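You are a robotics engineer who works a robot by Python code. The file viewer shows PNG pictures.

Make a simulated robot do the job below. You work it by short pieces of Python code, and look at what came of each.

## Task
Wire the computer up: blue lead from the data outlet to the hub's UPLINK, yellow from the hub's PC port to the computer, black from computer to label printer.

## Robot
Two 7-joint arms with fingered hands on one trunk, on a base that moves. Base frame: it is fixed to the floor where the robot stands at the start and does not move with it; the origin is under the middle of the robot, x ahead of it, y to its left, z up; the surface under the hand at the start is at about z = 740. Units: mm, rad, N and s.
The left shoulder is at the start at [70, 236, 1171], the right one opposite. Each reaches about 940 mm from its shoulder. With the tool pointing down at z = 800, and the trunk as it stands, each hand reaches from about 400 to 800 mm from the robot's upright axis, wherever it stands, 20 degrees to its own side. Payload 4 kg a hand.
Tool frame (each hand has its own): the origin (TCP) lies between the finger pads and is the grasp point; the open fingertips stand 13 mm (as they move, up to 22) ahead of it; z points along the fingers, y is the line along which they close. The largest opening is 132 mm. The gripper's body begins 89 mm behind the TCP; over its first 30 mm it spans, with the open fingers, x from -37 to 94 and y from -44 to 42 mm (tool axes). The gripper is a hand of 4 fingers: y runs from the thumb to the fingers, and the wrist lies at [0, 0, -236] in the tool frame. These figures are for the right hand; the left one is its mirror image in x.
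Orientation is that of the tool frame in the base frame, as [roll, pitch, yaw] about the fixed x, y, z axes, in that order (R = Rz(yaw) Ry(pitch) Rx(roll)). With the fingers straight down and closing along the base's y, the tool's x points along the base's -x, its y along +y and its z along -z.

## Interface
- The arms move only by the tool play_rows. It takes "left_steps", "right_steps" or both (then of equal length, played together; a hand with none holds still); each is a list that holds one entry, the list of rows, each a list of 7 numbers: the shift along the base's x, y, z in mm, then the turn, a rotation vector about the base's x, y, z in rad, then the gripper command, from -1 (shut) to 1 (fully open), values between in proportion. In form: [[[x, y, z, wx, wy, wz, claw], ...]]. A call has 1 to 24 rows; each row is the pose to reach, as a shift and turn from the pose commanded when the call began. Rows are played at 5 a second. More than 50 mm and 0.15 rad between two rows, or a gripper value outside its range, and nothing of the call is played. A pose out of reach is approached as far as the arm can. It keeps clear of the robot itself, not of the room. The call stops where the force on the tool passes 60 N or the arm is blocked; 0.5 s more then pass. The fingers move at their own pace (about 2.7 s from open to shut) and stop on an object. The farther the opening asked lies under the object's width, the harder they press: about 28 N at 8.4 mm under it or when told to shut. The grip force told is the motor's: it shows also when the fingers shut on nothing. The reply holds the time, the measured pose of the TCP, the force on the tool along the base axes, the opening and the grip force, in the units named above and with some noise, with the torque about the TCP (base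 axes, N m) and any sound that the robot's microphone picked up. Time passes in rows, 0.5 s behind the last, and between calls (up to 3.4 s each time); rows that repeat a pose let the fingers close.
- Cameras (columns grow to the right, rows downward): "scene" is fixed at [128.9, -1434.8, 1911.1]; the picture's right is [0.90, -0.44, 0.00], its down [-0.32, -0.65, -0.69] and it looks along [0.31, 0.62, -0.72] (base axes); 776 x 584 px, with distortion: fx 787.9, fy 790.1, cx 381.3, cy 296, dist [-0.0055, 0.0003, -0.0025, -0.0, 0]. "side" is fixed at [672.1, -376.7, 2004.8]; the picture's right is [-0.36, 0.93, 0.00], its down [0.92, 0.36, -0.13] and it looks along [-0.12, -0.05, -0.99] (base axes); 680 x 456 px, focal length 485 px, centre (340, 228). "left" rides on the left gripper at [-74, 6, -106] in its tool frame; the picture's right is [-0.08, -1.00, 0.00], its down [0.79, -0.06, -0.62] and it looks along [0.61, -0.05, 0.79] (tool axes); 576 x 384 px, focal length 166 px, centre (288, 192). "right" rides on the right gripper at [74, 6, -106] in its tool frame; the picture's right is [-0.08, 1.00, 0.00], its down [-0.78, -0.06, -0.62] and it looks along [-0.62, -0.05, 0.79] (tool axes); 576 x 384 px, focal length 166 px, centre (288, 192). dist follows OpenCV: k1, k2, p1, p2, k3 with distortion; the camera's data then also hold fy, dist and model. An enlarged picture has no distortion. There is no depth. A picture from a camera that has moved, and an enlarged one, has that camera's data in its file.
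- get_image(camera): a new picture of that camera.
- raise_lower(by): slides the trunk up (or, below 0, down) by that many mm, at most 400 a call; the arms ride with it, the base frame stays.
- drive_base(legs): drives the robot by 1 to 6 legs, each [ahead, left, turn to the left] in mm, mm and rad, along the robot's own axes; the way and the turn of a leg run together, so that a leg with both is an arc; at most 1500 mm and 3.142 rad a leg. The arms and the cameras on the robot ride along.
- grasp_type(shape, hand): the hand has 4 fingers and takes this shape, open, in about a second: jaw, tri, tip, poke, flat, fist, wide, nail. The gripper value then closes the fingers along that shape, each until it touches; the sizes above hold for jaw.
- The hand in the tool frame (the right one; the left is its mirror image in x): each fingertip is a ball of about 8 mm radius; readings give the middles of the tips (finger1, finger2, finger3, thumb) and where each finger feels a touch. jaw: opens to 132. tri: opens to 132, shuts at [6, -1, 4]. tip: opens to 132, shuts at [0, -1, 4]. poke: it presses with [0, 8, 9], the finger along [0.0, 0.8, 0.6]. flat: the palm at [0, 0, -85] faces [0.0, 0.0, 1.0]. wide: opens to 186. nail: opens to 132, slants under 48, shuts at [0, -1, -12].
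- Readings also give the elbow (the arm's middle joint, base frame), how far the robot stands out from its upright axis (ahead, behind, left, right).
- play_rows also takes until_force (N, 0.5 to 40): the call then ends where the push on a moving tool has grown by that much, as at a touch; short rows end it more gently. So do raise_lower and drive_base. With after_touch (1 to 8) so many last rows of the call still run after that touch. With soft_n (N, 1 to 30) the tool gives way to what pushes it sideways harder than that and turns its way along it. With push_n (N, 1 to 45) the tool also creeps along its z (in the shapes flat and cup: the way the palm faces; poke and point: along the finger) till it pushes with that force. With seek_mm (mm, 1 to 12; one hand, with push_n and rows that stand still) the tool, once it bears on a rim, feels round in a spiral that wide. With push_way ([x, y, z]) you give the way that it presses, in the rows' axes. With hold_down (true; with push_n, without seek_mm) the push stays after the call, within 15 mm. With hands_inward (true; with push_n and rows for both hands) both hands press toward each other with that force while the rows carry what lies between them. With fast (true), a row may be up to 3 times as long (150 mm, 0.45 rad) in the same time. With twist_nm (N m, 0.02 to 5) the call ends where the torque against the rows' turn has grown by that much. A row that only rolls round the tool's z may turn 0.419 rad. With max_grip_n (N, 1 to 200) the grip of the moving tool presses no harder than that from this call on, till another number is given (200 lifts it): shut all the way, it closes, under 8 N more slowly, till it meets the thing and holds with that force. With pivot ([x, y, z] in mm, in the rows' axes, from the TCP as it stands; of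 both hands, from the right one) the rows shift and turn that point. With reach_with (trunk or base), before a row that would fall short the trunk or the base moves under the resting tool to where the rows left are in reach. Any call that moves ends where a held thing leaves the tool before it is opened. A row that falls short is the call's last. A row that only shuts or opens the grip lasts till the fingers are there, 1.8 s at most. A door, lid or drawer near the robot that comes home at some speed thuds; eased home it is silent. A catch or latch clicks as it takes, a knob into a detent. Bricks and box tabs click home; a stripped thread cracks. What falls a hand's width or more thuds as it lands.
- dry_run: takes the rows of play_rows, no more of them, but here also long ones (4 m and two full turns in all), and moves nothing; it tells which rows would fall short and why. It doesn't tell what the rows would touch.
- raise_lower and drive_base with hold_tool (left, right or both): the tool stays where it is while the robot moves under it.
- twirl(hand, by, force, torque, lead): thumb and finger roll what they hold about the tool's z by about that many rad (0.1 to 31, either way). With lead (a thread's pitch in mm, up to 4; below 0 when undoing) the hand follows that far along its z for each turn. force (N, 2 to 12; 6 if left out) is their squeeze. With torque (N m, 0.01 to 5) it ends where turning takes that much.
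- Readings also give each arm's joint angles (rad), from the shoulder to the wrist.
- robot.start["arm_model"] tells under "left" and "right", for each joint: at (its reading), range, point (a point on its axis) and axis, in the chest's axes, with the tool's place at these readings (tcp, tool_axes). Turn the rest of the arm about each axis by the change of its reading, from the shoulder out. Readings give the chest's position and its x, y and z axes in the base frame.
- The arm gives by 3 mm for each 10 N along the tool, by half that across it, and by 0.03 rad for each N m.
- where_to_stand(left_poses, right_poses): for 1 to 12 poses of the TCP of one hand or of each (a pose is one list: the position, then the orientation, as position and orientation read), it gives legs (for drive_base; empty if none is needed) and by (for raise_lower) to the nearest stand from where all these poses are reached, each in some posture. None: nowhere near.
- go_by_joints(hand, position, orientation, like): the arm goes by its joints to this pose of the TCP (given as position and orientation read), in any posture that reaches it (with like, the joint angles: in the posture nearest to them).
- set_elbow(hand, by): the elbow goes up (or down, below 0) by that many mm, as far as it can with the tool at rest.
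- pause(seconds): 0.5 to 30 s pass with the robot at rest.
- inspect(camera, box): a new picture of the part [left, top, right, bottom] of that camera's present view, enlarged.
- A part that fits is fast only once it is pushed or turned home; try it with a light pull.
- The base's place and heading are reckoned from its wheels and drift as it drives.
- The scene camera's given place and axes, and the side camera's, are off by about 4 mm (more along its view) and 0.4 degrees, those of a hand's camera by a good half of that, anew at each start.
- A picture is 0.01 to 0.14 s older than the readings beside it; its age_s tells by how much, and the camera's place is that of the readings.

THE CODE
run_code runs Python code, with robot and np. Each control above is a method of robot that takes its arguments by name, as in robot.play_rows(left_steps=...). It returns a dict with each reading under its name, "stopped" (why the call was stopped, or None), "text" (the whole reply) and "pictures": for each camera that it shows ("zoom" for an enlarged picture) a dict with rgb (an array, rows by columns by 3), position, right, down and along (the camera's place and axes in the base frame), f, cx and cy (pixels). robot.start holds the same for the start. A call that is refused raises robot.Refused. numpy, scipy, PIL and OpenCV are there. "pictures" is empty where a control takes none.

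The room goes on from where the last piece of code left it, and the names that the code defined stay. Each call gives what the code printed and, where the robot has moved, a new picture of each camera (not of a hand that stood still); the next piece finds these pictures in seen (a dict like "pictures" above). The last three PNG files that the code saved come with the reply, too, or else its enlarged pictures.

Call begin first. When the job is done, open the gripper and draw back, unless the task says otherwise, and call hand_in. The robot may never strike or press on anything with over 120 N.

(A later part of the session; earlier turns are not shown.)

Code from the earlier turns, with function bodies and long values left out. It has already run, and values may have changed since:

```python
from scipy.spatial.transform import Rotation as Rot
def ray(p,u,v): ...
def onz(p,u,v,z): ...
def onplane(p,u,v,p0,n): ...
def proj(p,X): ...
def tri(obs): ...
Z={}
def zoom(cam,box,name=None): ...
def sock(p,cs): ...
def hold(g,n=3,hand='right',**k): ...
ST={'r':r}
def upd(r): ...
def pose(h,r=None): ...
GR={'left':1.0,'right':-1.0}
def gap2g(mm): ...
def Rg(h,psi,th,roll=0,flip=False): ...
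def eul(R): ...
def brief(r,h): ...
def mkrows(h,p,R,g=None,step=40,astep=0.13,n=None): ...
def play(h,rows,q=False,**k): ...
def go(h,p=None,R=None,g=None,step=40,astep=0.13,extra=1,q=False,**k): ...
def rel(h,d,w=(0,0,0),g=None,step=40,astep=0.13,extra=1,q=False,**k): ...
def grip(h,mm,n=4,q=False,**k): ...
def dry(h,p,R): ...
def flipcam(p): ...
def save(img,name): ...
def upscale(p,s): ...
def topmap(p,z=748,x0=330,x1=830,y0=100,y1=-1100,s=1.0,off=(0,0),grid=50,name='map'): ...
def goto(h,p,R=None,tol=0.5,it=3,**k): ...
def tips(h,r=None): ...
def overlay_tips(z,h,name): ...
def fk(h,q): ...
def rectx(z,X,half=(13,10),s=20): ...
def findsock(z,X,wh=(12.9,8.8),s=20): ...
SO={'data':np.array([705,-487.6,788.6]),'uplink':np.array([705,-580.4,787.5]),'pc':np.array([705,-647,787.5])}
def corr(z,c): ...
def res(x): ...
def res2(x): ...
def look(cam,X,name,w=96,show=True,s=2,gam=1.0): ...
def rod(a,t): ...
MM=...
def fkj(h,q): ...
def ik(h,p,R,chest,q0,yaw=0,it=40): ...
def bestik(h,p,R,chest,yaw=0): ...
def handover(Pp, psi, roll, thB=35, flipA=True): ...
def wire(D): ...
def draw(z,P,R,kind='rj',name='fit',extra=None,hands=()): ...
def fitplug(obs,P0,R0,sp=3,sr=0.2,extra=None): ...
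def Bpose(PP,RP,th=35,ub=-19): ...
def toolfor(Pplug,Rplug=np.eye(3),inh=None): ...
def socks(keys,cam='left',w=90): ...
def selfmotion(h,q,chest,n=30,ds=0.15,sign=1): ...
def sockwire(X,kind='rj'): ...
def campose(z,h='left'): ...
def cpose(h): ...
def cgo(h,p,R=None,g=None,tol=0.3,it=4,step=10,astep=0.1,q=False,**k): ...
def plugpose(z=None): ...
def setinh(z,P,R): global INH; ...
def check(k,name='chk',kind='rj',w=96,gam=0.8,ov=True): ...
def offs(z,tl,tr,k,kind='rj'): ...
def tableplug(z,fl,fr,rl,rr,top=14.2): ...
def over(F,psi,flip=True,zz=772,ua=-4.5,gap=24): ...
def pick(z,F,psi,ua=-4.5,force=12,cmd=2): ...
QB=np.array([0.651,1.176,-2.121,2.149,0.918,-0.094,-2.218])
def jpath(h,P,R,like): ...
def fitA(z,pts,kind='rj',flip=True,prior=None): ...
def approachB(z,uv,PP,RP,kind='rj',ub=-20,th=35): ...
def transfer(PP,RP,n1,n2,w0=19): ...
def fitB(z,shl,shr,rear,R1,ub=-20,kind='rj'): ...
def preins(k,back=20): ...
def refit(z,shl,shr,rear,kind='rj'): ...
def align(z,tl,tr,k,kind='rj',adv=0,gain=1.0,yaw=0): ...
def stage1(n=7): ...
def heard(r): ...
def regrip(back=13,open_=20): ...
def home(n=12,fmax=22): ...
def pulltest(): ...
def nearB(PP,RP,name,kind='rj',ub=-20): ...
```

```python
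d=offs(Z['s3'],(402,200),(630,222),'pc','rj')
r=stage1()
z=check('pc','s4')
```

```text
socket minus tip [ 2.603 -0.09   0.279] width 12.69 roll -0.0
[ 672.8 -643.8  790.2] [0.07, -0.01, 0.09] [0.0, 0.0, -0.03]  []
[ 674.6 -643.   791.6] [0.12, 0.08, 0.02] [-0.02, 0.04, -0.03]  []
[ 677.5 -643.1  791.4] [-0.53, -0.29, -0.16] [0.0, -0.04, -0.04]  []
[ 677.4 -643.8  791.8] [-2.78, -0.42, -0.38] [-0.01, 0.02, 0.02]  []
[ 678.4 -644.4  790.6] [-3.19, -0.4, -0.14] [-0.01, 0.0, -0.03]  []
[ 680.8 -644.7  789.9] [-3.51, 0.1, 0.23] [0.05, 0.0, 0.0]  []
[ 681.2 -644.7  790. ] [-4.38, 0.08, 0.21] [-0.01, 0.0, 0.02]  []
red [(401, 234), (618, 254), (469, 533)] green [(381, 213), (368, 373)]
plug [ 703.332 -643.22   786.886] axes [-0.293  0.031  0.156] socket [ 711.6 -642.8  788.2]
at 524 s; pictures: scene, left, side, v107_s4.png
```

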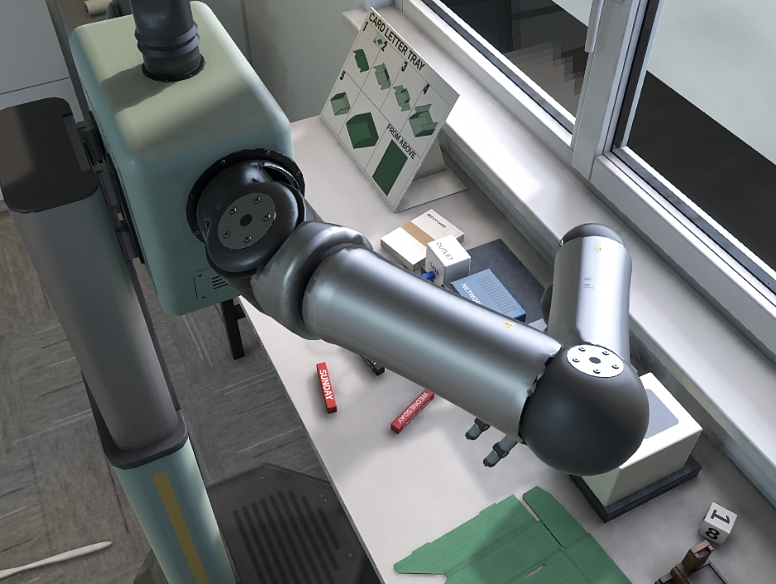

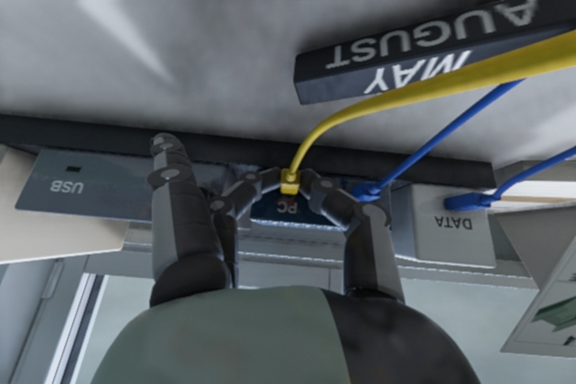

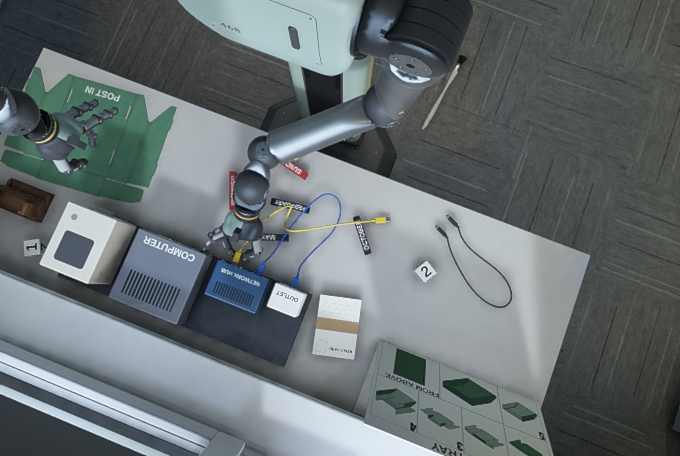

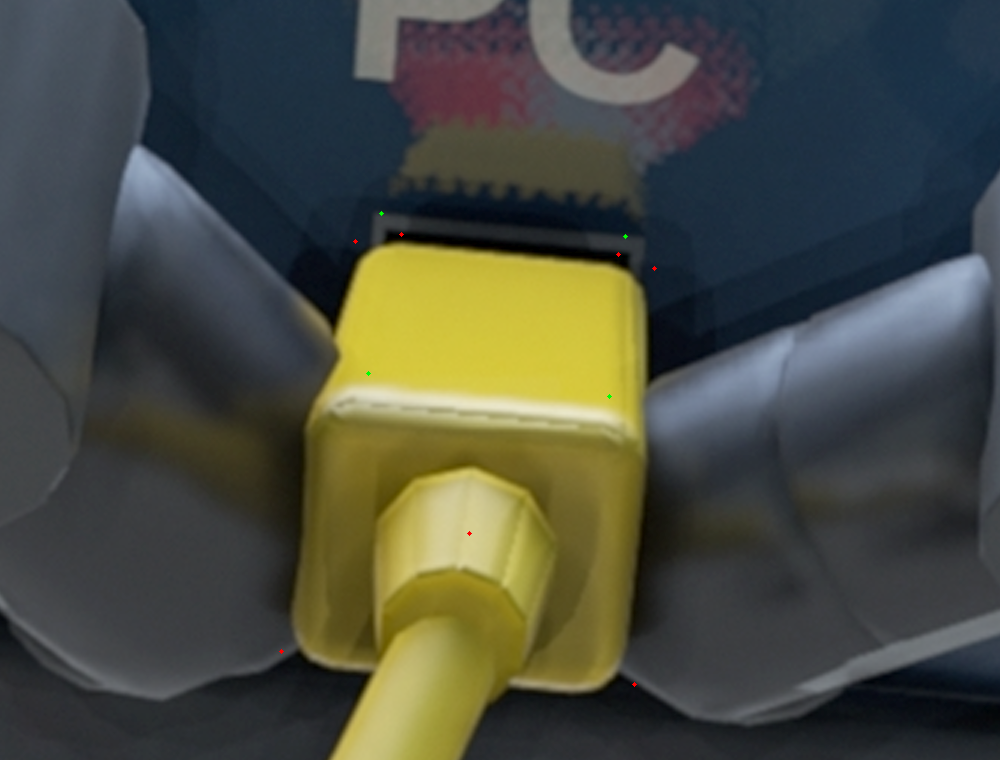

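```python
r=stage1(2)
r=rel('left',[-2,0,0],step=0.7,extra=2,q=True)
r=grip('left',20,n=5,q=True);print('open',r.get('left_touch'),r['left_mean force'])
r=rel('left',[-12,0,1.0],step=3,extra=2,until_force=3,q=True)
r=grip('left',1,n=8,max_grip_n=12);print(r.get('left_touch'))
z=check('pc','s5',ov=False)
```

```text
[ 682.2 -642.6  790.2] [-6.17, -0.58, 0.01] [-0.01, 0.01, -0.04]  []
[ 682.5 -644.   789.7] [-7.15, 0.91, 0.69] [-0.01, 0.0, -0.03]  []
open None [-0.46, 0.05, 0.15]
left p [ 670.1 -643.5  791. ] z [ 0.621 -0.045 -0.782] F [-0.41, -0.02, 0.04] T [0.01, -0.02, -0.03] gap 10.8 gf 5.2 stop None
[None, [1.2, 7.7, 6.5], None, [2.3, -6.8, 5.3]]
plug [ 694.276 -644.204  788.342] axes [-0.374 -0.032  0.145] socket [ 711.6 -642.8  788.2]
at 534 s; pictures: scene, left, side, v108_s5.png
```

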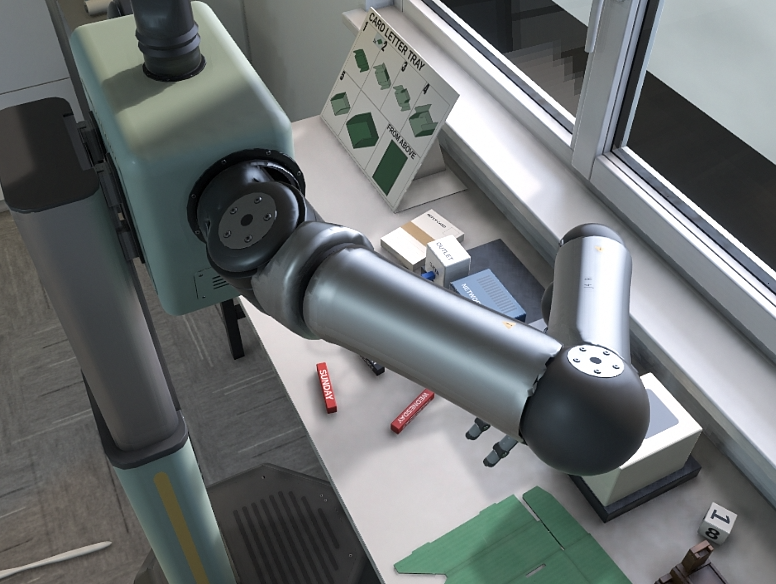

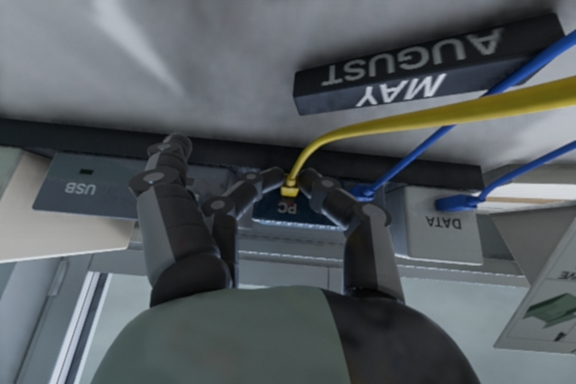

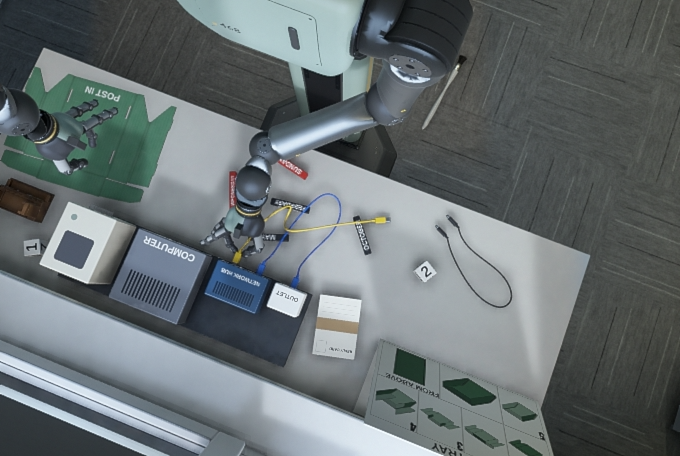

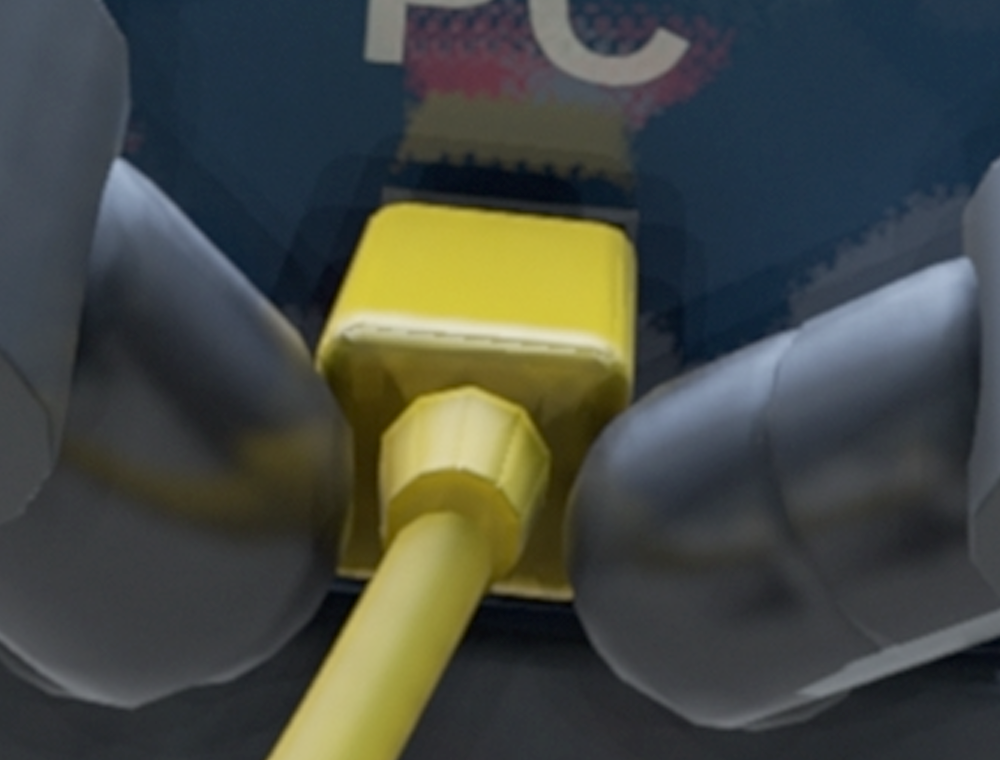

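```python
r,sn=home()
print(sn)
z=check('pc','s6',ov=False)
```

```text
[ 672.9 -644.4  791.8] [-4.08, 0.38, 0.22] 10.4  []
[ 673.  -644.8  791.8] [-5.41, 0.31, 0.03] 10.0  []
[ 672.1 -645.3  790.8] [-7.78, 0.42, 0.04] 10.0  []
[ 673.1 -644.7  790.7] [-9.27, 0.68, -0.17] 10.4  []
[ 673.5 -644.6  791.2] [-10.19, 0.83, -0.3] 10.4  []
[ 674.9 -644.3  792.5] [-11.94, 0.62, -0.24] 10.4  []
[ 678.1 -645.   791.5] [-9.33, 0.76, -0.29] 10.4  ['heard: snap']
[ 680.3 -644.5  792.4] [-10.34, 0.48, 0.32] 10.4  []
[ 680.6 -644.6  792.1] [-12.57, 1.27, 1.27] 10.4  []
1
plug [ 700.778 -644.857  788.606] axes [-0.236  0.261  0.009] socket [ 711.6 -642.8  788.2]
at 545 s; pictures: scene, left, side, v109_s6.png
```

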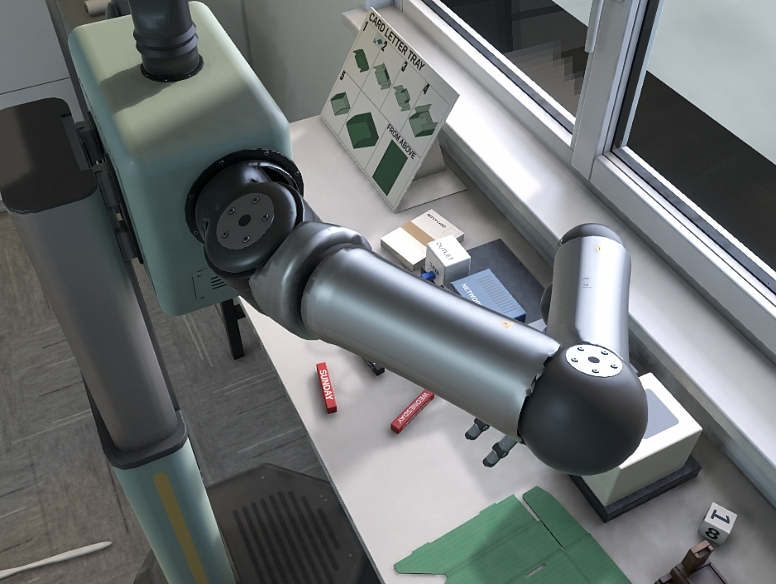

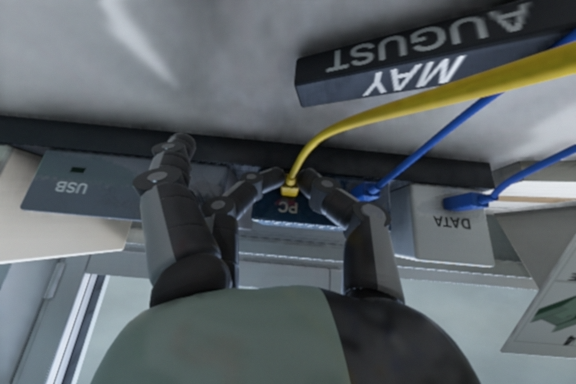

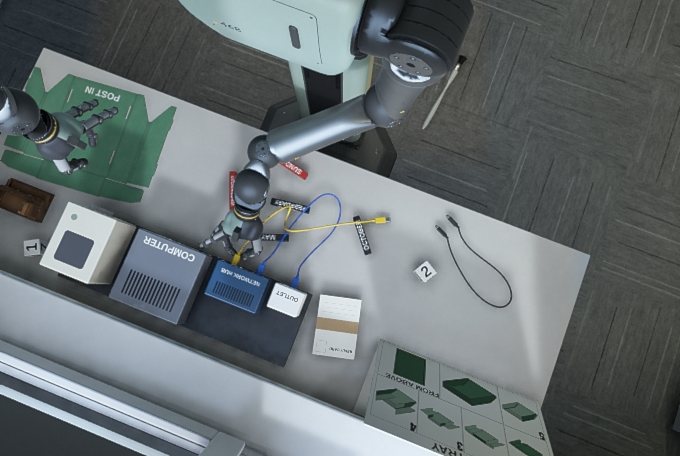

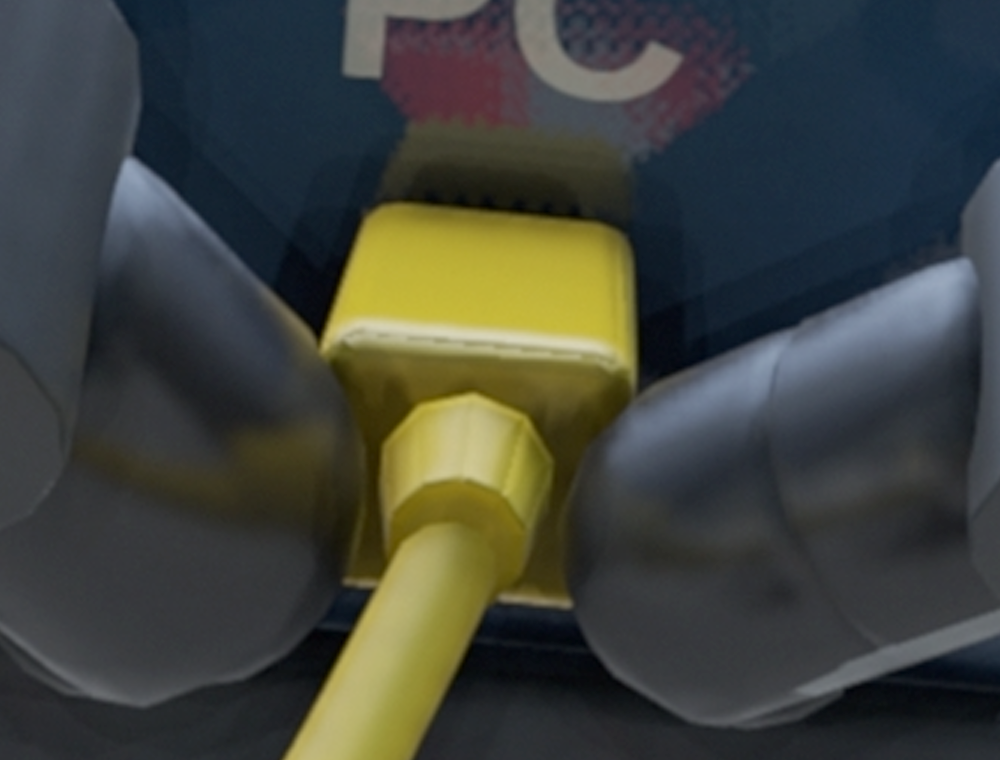

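```python
pulltest()
r=rel('left',[-25,0,70],step=12,until_force=4)
z=look('left',SO['pc'],'pcdone',w=140,s=1)
z=look('side',np.array([540,-520,750.]),'sd',w=230,s=1)
print(ST['r']['text'])
```

```text
[ 679.8 -644.6  792.5] [-6.03, 1.35, 1.5] []
[ 677.4 -643.9  791.4] [-2.63, 0.39, -0.15] []
[ 677.3 -643.7  791.5] [-2.02, -0.69, -0.05] []
[ 677.4 -643.8  791.5] [0.54, -0.09, 0.97] []
[ 677.2 -643.9  791.4] [1.05, -0.23, 1.07] []
[ 673.9 -644.9  791.2] [-2.66, -0.15, 0.1] []
[ 673.  -644.   792.3] [-1.91, 0.35, -0.02] []
left p [ 667.6 -642.6  826.1] z [ 0.621 -0.046 -0.782] F [0.3, 0.8, 0.4] T [0.02, 0.05, -0.03] gap 27.7 gf 0.0 stop None
left p [ 642.1 -643.4  895.4] z [ 0.621 -0.046 -0.782] F [-0.3, 0.0, -0.4] T [-0.02, 0.01, 0.02] gap 27.7 gf 0.1 stop None
clock: 564.6
left_position: [642.1, -643.4, 895.4]
left_orientation: [3.088, -0.671, 0.012]
left_wrist_force: [-0.3, 0.0, -0.4]
left_ft_torque: [-0.02, 0.01, 0.02]
left_finger_gap: 27.7
left_grasp_force: 0.1
left_shape: tip
left_fingertips: [[-23.1, 101.8, -12.0], [-0.7, 20.8, 5.0], [23.7, 98.5, -8.9], [0.6, -23.2, 2.5]]
left_joint angles: [-0.164, -0.103, -0.939, 1.965, 1.36, -0.892, -2.183]
left_elbow: [250.7, -452.3, 1017.4]
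right_position: [597.7, -983.7, 998.7]
right_orientation: [3.139, -0.001, -1.567]
right_wrist_force: [0.6, -0.2, 0.2]
right_ft_torque: [-0.02, 0.0, 0.0]
right_finger_gap: 25.8
right_grasp_force: 0.0
right_shape: tip
right_fingertips: [[22.7, 104.0, -12.4], [0.5, 20.4, 6.3], [-22.7, 101.7, -12.0], [0.3, -21.9, 3.0]]
right_joint angles: [2.026, 1.222, -2.279, 2.232, -1.262, -0.047, -0.628]
right_elbow: [419.8, -1185.3, 1401.1]
left joints allow a turn about the tool's z of: [0.873, 0.0]
trunk travel left (down, up): [-838.0, 102.0]
robot x, y, heading: [215.7, -625.0, -0.002]
stands out: [450.0, 288.0, 297.0, 635.0]
chest position: [218.4, -631.2, 1357.0]
chest axes: [[1.0, -0.0029, -0.0019], [0.0029, 1.0, 0.0019], [0.0019, -0.0019, 1.0]]
at 565 s; pictures: scene, left, side, v110_pcdone.png, v111_sd.png
```

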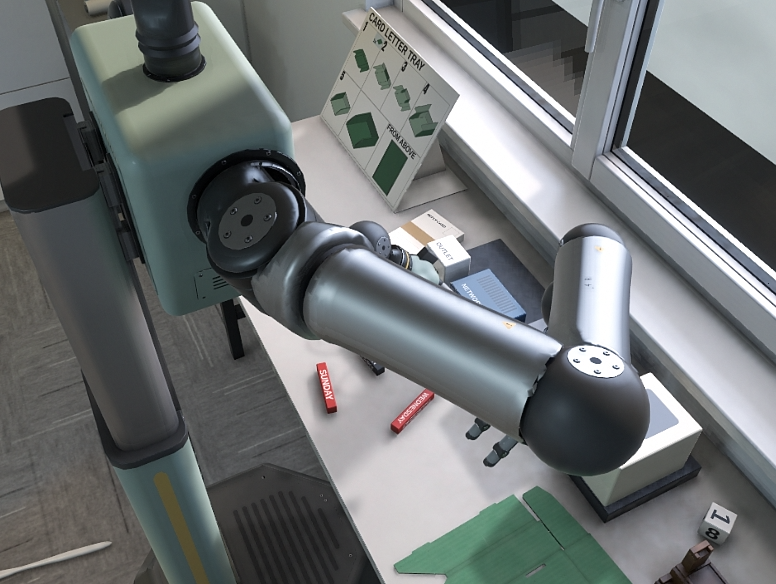

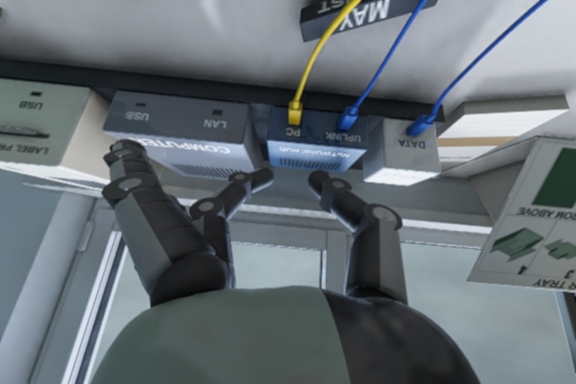

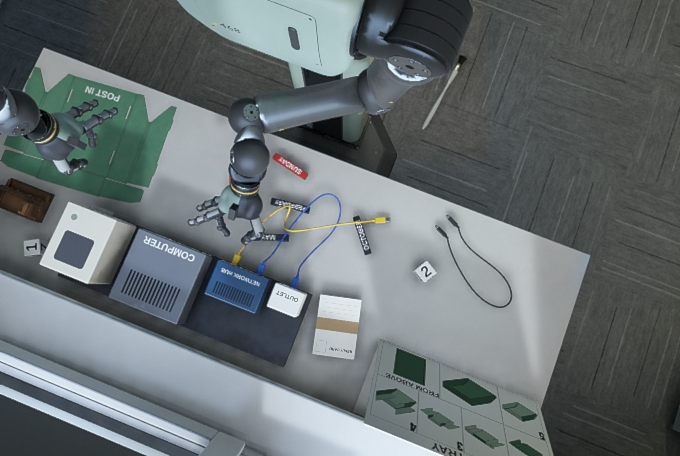

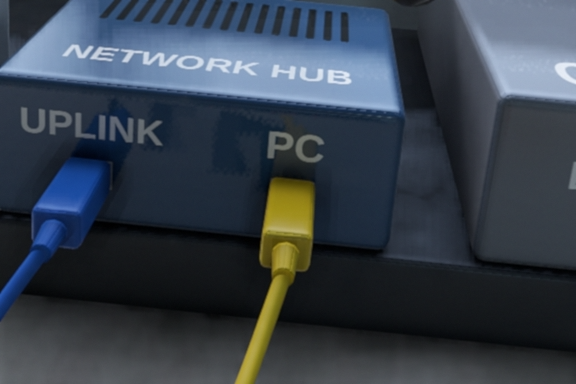

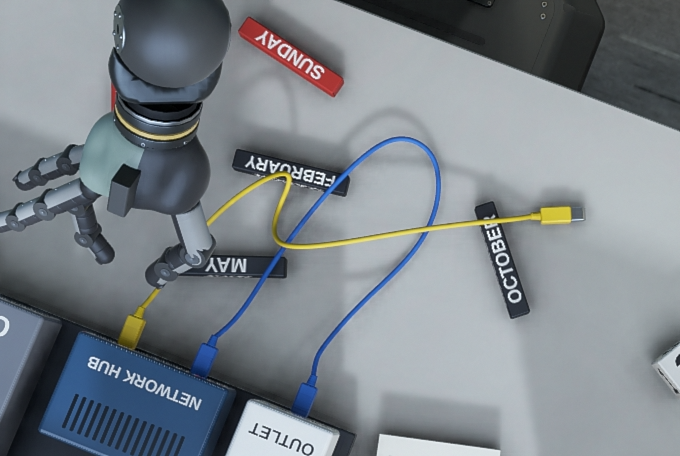

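```python
r=rel('left',[-30,0,40],step=20,until_force=4,q=True)
r=upd(robot.grasp_type(shape='nail',hand='left'));GR['left']=1
print(r['left_finger_gap'],r['left_fingertips'])
for g in (48,36,26,20,15,11,5):
    r=grip('left',g,n=6,q=True,max_grip_n=22);print(g,r['left_finger_gap'],r['left_fingertips'])
    if g==15:
        p,R=cpose('left');look('left',p,'nail15',w=200,s=1,gam=0.8);look('side',p,'nail15s',w=114,s=1)
```

```text
132.0 [[-23.1, 101.8, -12.0], [-0.1, 72.5, 5.3], [23.7, 98.5, -8.9], [0.4, -71.5, 4.8]]
48 48.4 [[-23.0, 103.5, -12.2], [0.1, 31.3, -10.4], [23.3, 103.1, -11.8], [-0.3, -32.8, -11.5]]
36 36.4 [[-22.8, 97.6, -8.0], [0.0, 26.3, -11.0], [23.5, 98.9, -9.0], [0.1, -27.8, -11.5]]
26 23.9 [[-23.2, 102.6, -11.3], [-0.4, 20.8, -11.1], [23.3, 101.4, -10.8], [-0.2, -22.2, -12.4]]
20 19.3 [[-23.5, 100.4, -10.2], [0.8, 17.5, -10.7], [23.4, 101.6, -11.7], [-1.1, -20.5, -13.6]]
15 14.3 [[-22.9, 102.7, -12.3], [-1.0, 14.0, -11.7], [22.7, 97.8, -7.3], [-0.1, -16.6, -12.5]]
11 10.0 [[-22.9, 102.7, -12.3], [0.1, 13.6, -11.1], [23.5, 101.8, -11.3], [0.8, -16.1, -12.1]]
5 5.1 [[-23.1, 101.6, -11.6], [0.1, 9.7, -10.7], [22.9, 97.9, -9.2], [0.1, -11.9, -13.3]]
at 580 s; pictures: scene, left, side, v112_nail15.png, v113_nail15s.png
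```

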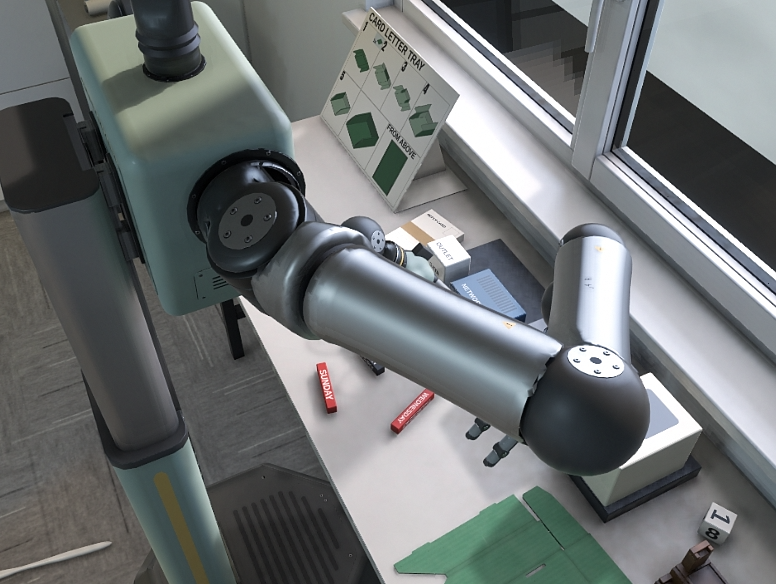

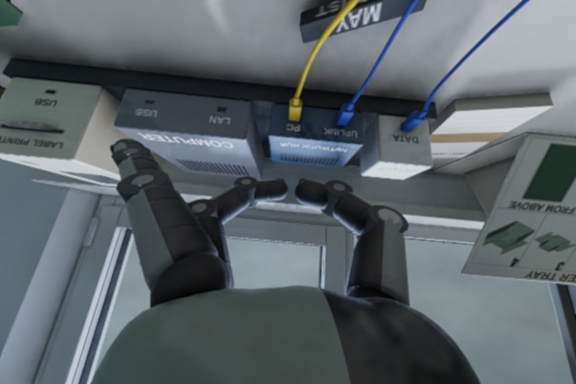

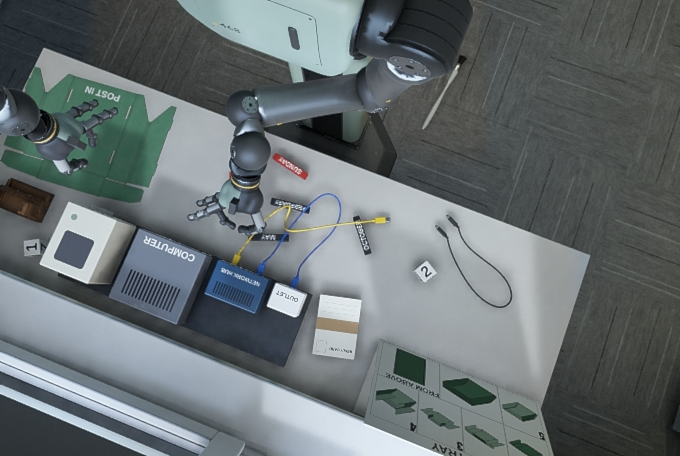

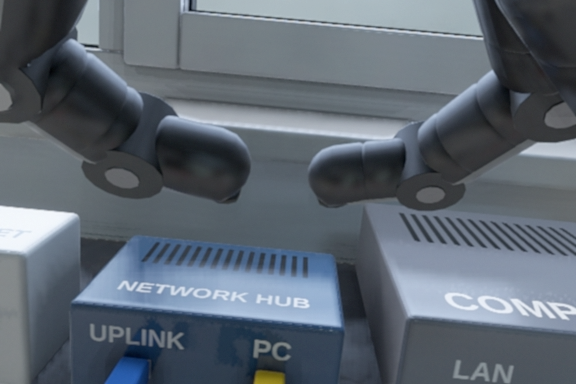

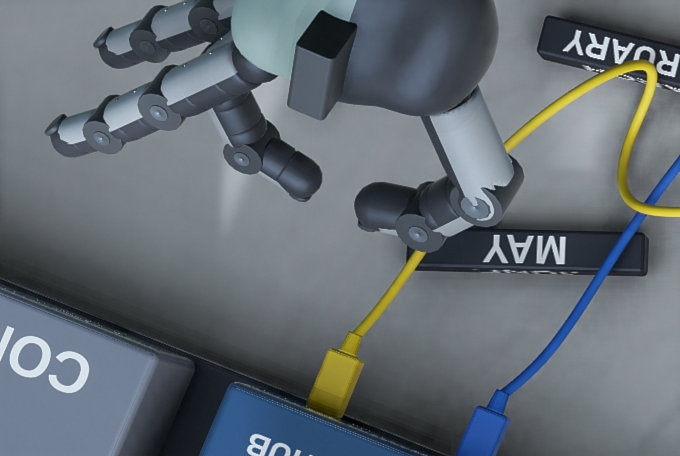

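```python
r=upd(robot.grasp_type(shape='tip',hand='left'));GR['left']=1
r=grip('left',30,n=8,q=True)
ch=np.array(ST['r']['chest position']);print(ch, MM['left']['rg'].T, MM['right']['rg'].T)
for cy in (-629,-520,-400):
  for cz in (1280,1352,1430):
    c=[215,cy,cz]
    q,e,m,el=bestik('left',[468,-352,752],Rg('left',125,35),c);print(cy,cz,'L pick',q.round(2),round(e,1),round(m,2),el.round())
for P in ([560,-400,860],[600,-380,850]):
    q,e,m,el=ik('left',P,Rg('left',0,38),ch,ST['r']['left_joint angles']);print(P,q.round(2),round(e,1),round(m,2),el.round())
print(ST['r']['left_joint angles'])
```

```text
[ 218.3 -631.1 1357.1] [[-1.152 -0.401 -2.566  0.035 -1.466 -2.007 -3.002]
 [ 2.967  2.566  2.566  2.513  1.466  2.007  3.002]] [[-1.152 -0.401 -2.566  0.035 -1.466 -2.007 -3.002]
 [ 2.967  2.566  2.566  2.513  1.466  2.007  3.002]]
-629 1280 L pick [ 1.45  0.28 -2.45  1.93 -1.22 -0.03 -2.47] 0.0 0.11 [ 616. -314. 1217.]
-629 1352 L pick [ 1.25  0.27 -2.42  1.68 -1.22 -0.11 -2.6 ] 0.0 0.15 [ 598. -318. 1223.]
-629 1430 L pick [ 1.03  0.23 -2.36  1.35 -1.2  -0.17 -2.78] 0.0 0.21 [ 566. -333. 1236.]
-520 1280 L pick [ 1.43 -0.01 -2.39  1.8  -1.21  0.15 -2.32] 0.0 0.18 [ 623. -307. 1211.]
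-520 1352 L pick [ 1.23 -0.01 -2.39  1.55 -1.24  0.05 -2.47] 0.0 0.17 [ 602. -309. 1215.]
-520 1430 L pick [ 1.   -0.04 -2.35  1.19 -1.26 -0.03 -2.68] 0.0 0.21 [ 562. -318. 1225.]
-400 1280 L pick [ 1.38 -0.3  -2.32  1.52 -1.28  0.32 -2.31] 0.0 0.11 [ 598. -286. 1199.]
-400 1352 L pick [ 1.16 -0.31 -2.35  1.23 -1.32  0.21 -2.48] 0.0 0.09 [ 570. -290. 1202.]
-400 1430 L pick [ 0.13 -0.06 -1.05  1.11  0.43 -1.87  1.17] 0.0 0.14 [ 345. -209. 1090.]
[560, -400, 860] [-0.34  0.94 -0.92  2.31  0.78 -0.95 -1.08] 0.0 0.2 [ 229. -128. 1138.]
[600, -380, 850] [-0.39  0.92 -0.66  2.24  0.38 -0.95 -0.83] 0.0 0.27 [ 224. -129. 1138.]
[-0.168, -0.115, -0.969, 2.007, 1.45, -0.88, -2.271]
at 585 s; pictures: scene, left, side
```

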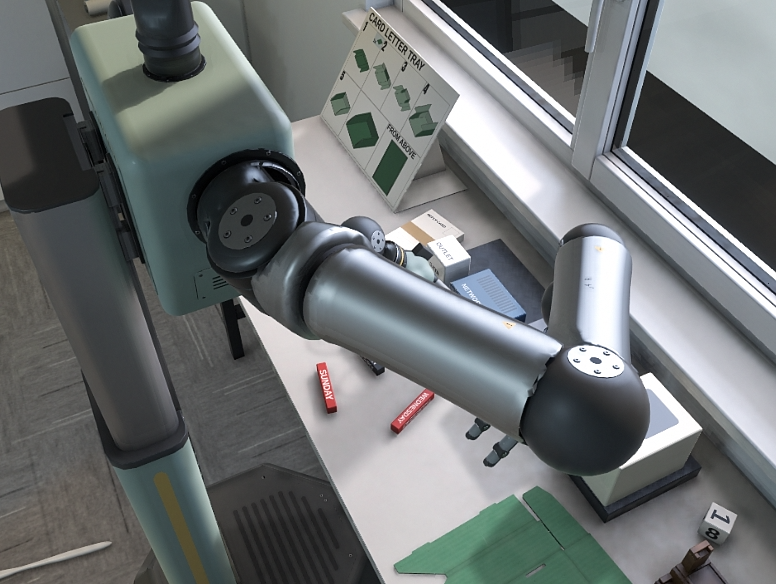

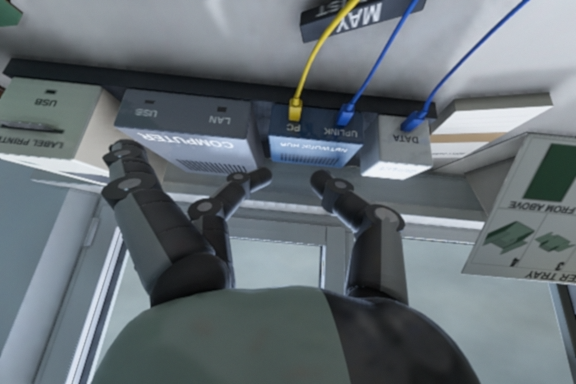

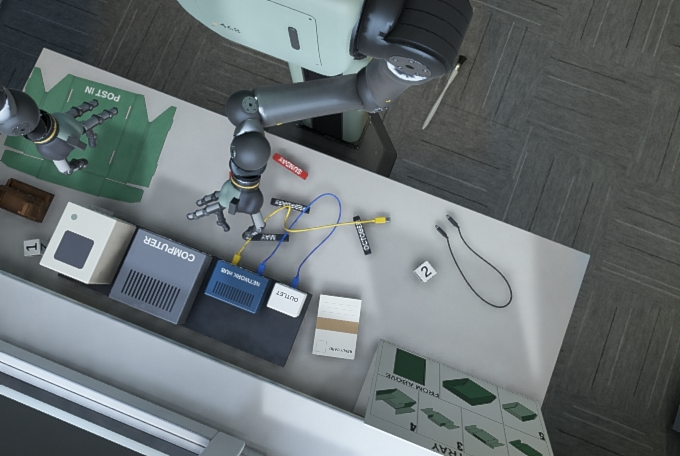

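```python
q0=ST['r']['left_joint angles']
for P,R in (([560,-330,935],Rg('left',20,15)),([490,-310,810],Rg('left',30,10)),([490,-310,810],Rg('left',30,0))):
    q,e,m,el=ik('left',P,R,ch,q0);print(P,q.round(2),round(e,1),round(m,2),el.round());q0=q
dry('left',[560,-330,935],Rg('left',20,10))
```

```text
[560, -330, 935] [ 2.95  1.58  2.25  2.51 -1.47 -1.91 -3.  ] 532.0 0.0 [ 305.  -46. 1370.]
[490, -310, 810] [ 2.78  2.1   1.59  1.76 -1.47  2.01 -3.  ] 734.4 0.0 [ 219. -112. 1163.]
[490, -310, 810] [ 2.25  2.57  2.57  1.32 -1.47  2.01 -3.  ] 634.5 0.0 [  70. -219. 1146.]
left hand would fall short: row 1, 2, 3, 4, 5, 6, 7, 8 (row 1: the arm would meet the robot's body; short by 41.0 mm and 0.07 rad; another posture of the arm reaches the last pose; with reach_with the robot looks for a place from which the rows are in reach)
left fingertips at the last pose, as now bent (base frame): [[571.0, -434.0, 944.0], [568.0, -350.0, 931.0], [613.0, -417.0, 951.0], [551.0, -305.0, 933.0]]
at 585 s; pictures: scene, side
```

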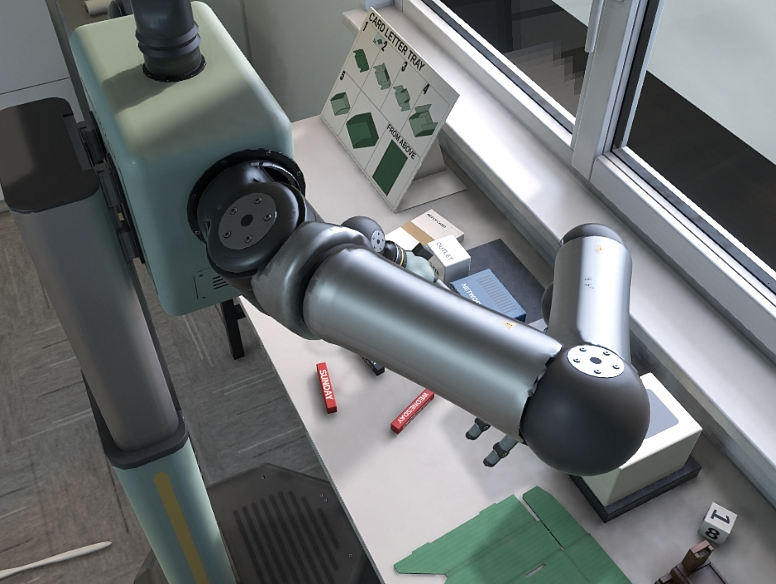

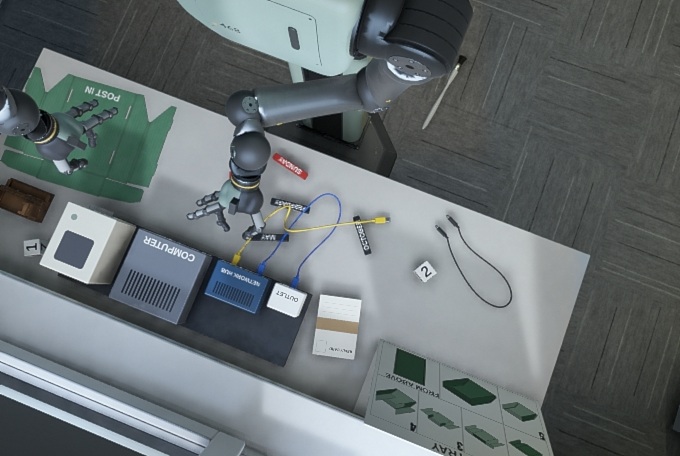

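```python
def pframe(psi,pitch=0,roll=0):
    return Rot.from_euler('ZYX',[psi,-pitch,roll],degrees=True).as_matrix()   # columns u,w,t
def f2f(Pp,RP,ua=-1.5,ub=-21):
    # RP: plug frame as B will hold it (t toward B). A holds from -t with nail shape, camera at nose side
    u,w,t=RP.T;zA=t;xA=u;RA=np.column_stack([xA,np.cross(zA,xA),zA])
    return (Pp+ua*u+(12-4.5)*zA,RA),Bpose(Pp,RP,ub=ub)
def follow(h,q,p0,R0,p1,R1,chest,n=12):
    w=Rot.from_matrix(R1@R0.T).as_rotvec();mm=9;ee=0
    for s in np.linspace(0,1,n+1)[1:]:
        q,e,m,el=ik(h,np.array(p0)+s*(np.array(p1)-np.array(p0)),Rot.from_rotvec(w*s).as_matrix()@R0,chest,q,it=14);mm=min(mm,m);ee=max(ee,e)
    return q,ee,mm,el
c1=np.array([215,-295,1280.]);qp,e,m,el=ik('right',[448,-325,745],Rg('right',305,0),c1,[1.2,0.3,-2.3,1.8,-1.0,0,0.5]);print('pick',qp.round(2),e.round(1),m.round(2))
qp,e,m,el=bestik('right',[448,-325,745],Rg('right',305,0),c1);print('pick',qp.round(2),e.round(1),m.round(2))
c2=np.array([215,-600,1400.]);print(QB)
Ast,Bst=handover(np.array([628,-570,953.]),-90,-25)
for psi in (180,197,215):
  for pitch in (0,30):
   for roll in (75,90):
    for x in (500,570):
        RP=pframe(psi,pitch,roll);A_,B_=f2f(np.array([x,-600,980.]),RP)
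        qa,ea,ma,ela=follow('right',qp,[448,-630,865],Rg('right',305,0),*A_,c2)
        qb,eb,mb,elb=follow('left',np.array(QB),*Bst,*B_,c2)
        print(psi,pitch,roll,x,'A',qa.round(1),round(ea),round(ma,2),'B',qb.round(1),round(eb),round(mb,2))
```

```text
pick [ 1.21  0.14 -2.09  2.06 -1.22 -0.58  2.88] 0.0 0.12
pick [-0.16  0.34 -0.99  2.12  0.26 -1.76  0.15] 0.0 0.24
[ 0.651  1.176 -2.121  2.149  0.918 -0.094 -2.218]
180 0 75 500 A [ 0.1 -0.4  1.   2.   0.5 -2.  -2.9] 549 0.0 B [ 1.1  0.7 -1.9  1.6 -0.5  0.9 -2.6] 0 0.41
180 0 75 570 A [ 0.3 -0.4  1.2  1.8  0.5 -2.  -2.8] 494 0.0 B [ 1.2  0.5 -2.   1.4 -0.4  1.1 -2.5] 0 0.45
180 0 90 500 A [-0.1 -0.4  0.6  2.1  0.8 -2.  -2.9] 427 0.0 B [ 1.1  0.6 -2.1  1.5 -0.1  1.2 -2.6] 0 0.44
180 0 90 570 A [ 0.1 -0.4  0.7  1.9  0.7 -2.  -2.8] 406 0.0 B [ 1.1  0.5 -2.1  1.2  0.   1.3 -2.4] 0 0.46
180 30 75 500 A [-0.  -0.4  0.9  2.1  0.7 -2.  -2.4] 544 0.0 B [ 1.   0.5 -1.9  1.3 -0.4  1.3 -2.2] 0 0.44
180 30 75 570 A [ 0.2 -0.4  1.   1.9  0.7 -2.  -2.3] 502 0.0 B [ 1.   0.4 -2.   1.  -0.3  1.5 -2.1] 0 0.45
180 30 90 500 A [-0.1 -0.4  0.6  2.1  0.8 -2.  -2.4] 418 0.0 B [ 0.8  0.5 -1.9  1.2 -0.1  1.5 -2.1] 0 0.45
180 30 90 570 A [ 0.1 -0.4  0.7  1.9  0.7 -2.  -2.3] 394 0.0 B [ 0.8  0.4 -1.8  0.9  0.   1.6 -1.9] 0 0.39
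197 0 75 500 A [ 0.2 -0.4  1.   1.7  0.3 -2.  -2.7] 486 0.0 B [ 0.8  0.9 -1.7  1.8 -0.4  0.7 -2.5] 0 0.43
197 0 75 570 A [ 0.4 -0.4  1.1  1.5  0.3 -2.  -2.6] 409 0.0 B [ 1.   0.8 -1.7  1.6 -0.4  0.8 -2.5] 0 0.44
197 0 90 500 A [ 0.  -0.4  0.6  1.9  0.5 -2.  -2.8] 414 0.0 B [ 0.9  0.8 -1.8  1.7 -0.1  0.9 -2.6] 0 0.42
197 0 90 570 A [ 0.3 -0.4  0.8  1.7  0.4 -2.  -2.7] 377 0.0 B [ 0.9  0.7 -1.9  1.5 -0.   1.1 -2.4] 0 0.46
197 30 75 500 A [ 0.1 -0.4  0.9  1.8  0.5 -2.  -2.3] 486 0.0 B [ 0.7  0.7 -1.7  1.5 -0.3  1.1 -2.2] 0 0.44
197 30 75 570 A [ 0.3 -0.4  1.   1.6  0.4 -2.  -2.2] 421 0.0 B [ 0.8  0.6 -1.7  1.3 -0.3  1.2 -2.1] 0 0.45
197 30 90 500 A [ 0.  -0.4  0.6  1.9  0.5 -2.  -2.3] 399 0.0 B [ 0.6  0.7 -1.7  1.4  0.1  1.2 -2.1] 0 0.45
197 30 90 570 A [ 0.2 -0.4  0.7  1.6  0.5 -2.  -2.2] 360 0.0 B [ 0.7  0.6 -1.6  1.2  0.1  1.3 -2. ] 0 0.46
215 0 75 500 A [ 0.3 -0.4  0.9  1.4  0.2 -2.  -2.6] 418 0.0 B [ 0.6  1.  -1.5  2.  -0.2  0.4 -2.5] 0 0.43
215 0 75 570 A [ 0.5 -0.4  1.1  1.1  0.1 -2.  -2.5] 344 0.0 B [ 0.7  0.9 -1.5  1.8 -0.2  0.5 -2.4] 0 0.44
215 0 90 500 A [ 0.2 -0.4  0.6  1.7  0.3 -2.  -2.7] 393 0.0 B [ 0.6  1.  -1.7  1.8  0.1  0.7 -2.6] 0 0.41
215 0 90 570 A [ 0.4 -0.4  0.8  1.4  0.2 -2.  -2.6] 332 0.0 B [ 0.7  0.9 -1.7  1.7  0.1  0.8 -2.5] 0 0.45
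215 30 75 500 A [ 0.2 -0.4  0.8  1.6  0.3 -2.  -2.2] 423 0.0 B [ 0.4  0.9 -1.5  1.7 -0.   0.9 -2.1] 0 0.44
215 30 75 570 A [ 0.4 -0.4  1.   1.2  0.3 -2.  -2.1] 346 0.0 B [ 0.6  0.8 -1.5  1.5 -0.   0.9 -2. ] 0 0.45
215 30 90 500 A [ 0.2 -0.4  0.6  1.6  0.3 -2.  -2.2] 376 0.0 B [ 0.4  0.8 -1.6  1.6  0.3  1.  -2.1] 0 0.45
215 30 90 570 A [ 0.4 -0.4  0.7  1.4  0.3 -2.  -2.1] 315 0.0 B [ 0.4  0.7 -1.5  1.4  0.3  1.1 -2. ] 0 0.46
at 585 s; pictures: none, as the robot has not moved
```

```python
qn=np.array(ST['r']['right_joint angles']);cn=np.array([215,-295,1357.])
for cy,cz in ((-295,1280),(-295,1357),(-220,1357),(-380,1357)):
    c=np.array([215,cy,cz*1.]);q,e,m,el=follow('right',qn,[597,cy-354,997],Rg('right',90,0),[520,-325,900],Rg('right',0,0),c)
    q,e2,m2,el=follow('right',q,[520,-325,900],Rg('right',0,0),[448,-325,745],Rg('right',305,0),c);print(cy,cz,q.round(2),round(max(e,e2)),round(min(m,m2),2),el.round())
    if (cy,cz)==(-295,1357): qp=q
for psi in (180,197,215):
  for pitch in (0,30):
   for roll in (75,90):
    for x in (500,570):
        RP=pframe(psi,pitch,roll);A_,B_=f2f(np.array([x,-600,980.]),RP)
        qa,ea,ma,ela=follow('right',qp,[448,-630,788],Rg('right',305,0),*A_,c2)
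        print(psi,pitch,roll,x,'A',qa.round(1),round(ea),round(ma,2),ela.round())
```

```text
-295 1280 [ 1.21  0.14 -2.1   2.06 -1.22 -0.58  2.88] 0 0.07 [ 603. -549. 1145.]
-295 1357 [ 0.88  0.26 -1.93  1.82 -1.2  -0.77  2.49] 0 0.19 [ 541. -590. 1132.]
-220 1357 [ 0.82  0.53 -1.85  1.94 -1.14 -0.84  2.28] 0 0.18 [ 507. -602. 1136.]
-380 1357 [ 0.87  0.01 -1.9   1.61 -1.26 -0.71  2.57] 0 0.19 [ 542. -589. 1126.]
180 0 75 500 A [ 0.3  0.8 -1.3  1.6 -0.1  1.   0.4] 0 0.36 [  357. -1061.  1147.]
180 0 75 570 A [ 0.4  0.7 -1.3  1.5 -0.1  1.   0.5] 0 0.39 [  391. -1040.  1141.]
180 0 90 500 A [ 0.3  0.9 -1.3  1.8 -0.2  0.6  0.4] 0 0.34 [  355. -1091.  1177.]
180 0 90 570 A [ 0.4  0.8 -1.2  1.7 -0.3  0.7  0.5] 0 0.38 [  390. -1072.  1170.]
180 30 75 500 A [ 0.1  0.8 -1.2  1.7 -0.   0.9  0.9] 0 0.38 [  325. -1067.  1145.]
180 30 75 570 A [ 0.2  0.7 -1.2  1.6 -0.1  0.9  1. ] 0 0.41 [  356. -1048.  1136.]
180 30 90 500 A [ 0.2  0.9 -1.2  1.8 -0.3  0.6  0.9] 0 0.37 [  346. -1088.  1171.]
180 30 90 570 A [ 0.3  0.8 -1.2  1.7 -0.4  0.7  0.9] 0 0.4 [  382. -1068.  1162.]
197 0 75 500 A [ 0.5  0.7 -1.4  1.5 -0.5  1.1  0.2] 0 0.39 [  421. -1034.  1151.]
197 0 75 570 A [ 0.6  0.6 -1.4  1.3 -0.5  1.3  0.3] 0 0.43 [  461. -1005.  1156.]
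197 0 90 500 A [ 0.5  0.8 -1.3  1.7 -0.6  0.8  0.3] 0 0.38 [  413. -1064.  1174.]
197 0 90 570 A [ 0.6  0.7 -1.3  1.5 -0.7  0.9  0.3] 0 0.42 [  456. -1038.  1178.]
197 30 75 500 A [ 0.3  0.8 -1.3  1.6 -0.5  1.   0.8] 0 0.42 [  381. -1050.  1146.]
197 30 75 570 A [ 0.5  0.7 -1.2  1.4 -0.5  1.1  0.8] 0 0.44 [  421. -1025.  1145.]
197 30 90 500 A [ 0.5  0.8 -1.3  1.7 -0.6  0.8  0.8] 0 0.4 [  409. -1062.  1170.]
197 30 90 570 A [ 0.6  0.7 -1.3  1.5 -0.7  0.9  0.8] 0 0.41 [  453. -1036.  1174.]
215 0 75 500 A [ 0.8  0.5 -1.7  1.3 -0.8  1.4  0.1] 0 0.44 [ 509. -975. 1177.]
215 0 75 570 A [ 0.9  0.4 -1.8  1.  -0.6  1.6  0.2] 0 0.43 [ 541. -936. 1190.]
215 0 90 500 A [ 0.8  0.6 -1.6  1.5 -0.8  1.   0.1] 0 0.43 [  500. -1012.  1195.]
215 0 90 570 A [ 1.   0.5 -1.7  1.2 -0.8  1.2  0.1] 0 0.43 [ 543. -973. 1215.]
215 30 75 500 A [ 0.7  0.6 -1.5  1.4 -0.8  1.2  0.6] 0 0.44 [  469. -1008.  1163.]
215 30 75 570 A [ 0.8  0.5 -1.6  1.1 -0.7  1.4  0.7] 0 0.44 [ 512. -971. 1177.]
215 30 90 500 A [ 0.8  0.6 -1.6  1.5 -0.8  1.   0.6] 0 0.41 [  500. -1012.  1195.]
215 30 90 570 A [ 1.   0.5 -1.7  1.2 -0.8  1.2  0.6] 0 0.41 [ 543. -972. 1215.]
at 585 s; pictures: none, as the robot has not moved
```

```python
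A,B=handover(np.array([628,-600,940.]),-90,-25)
dry('left',B[0]+[0,0,40],B[1])
r=go('left',B[0]+[0,0,40],B[1],g=gap2g(36),until_force=6,step=30)
if not r['stopped']:
    r=go('left',B[0]+[-30,260,50],B[1],step=40)
print(r['left_joint angles'],r['left_elbow'],r['chest position'])
```

```text
every row is in reach
left fingertips at the last pose, as now bent (base frame): [[584.0, -550.0, 888.0], [618.0, -579.0, 960.0], [562.0, -589.0, 900.0], [637.0, -578.0, 1004.0]]
left p [ 623.8 -575.   982.5] z [ 0.743 -0.572 -0.348] F [-1.0, -0.6, -1.0] T [0.0, -0.02, 0.0] gap 36.3 gf 0.1 stop None
left p [ 596.3 -318.3  989.9] z [ 0.742 -0.578 -0.34 ] F [-0.1, -0.2, -0.3] T [0.03, 0.0, 0.03] gap 36.3 gf 0.1 stop None
[-0.244, 1.674, -1.103, 2.164, 0.771, 0.243, -1.939] [303.5, -44.0, 1361.1] [219.2, -628.7, 1358.0]
at 592 s; pictures: scene, left, side
```

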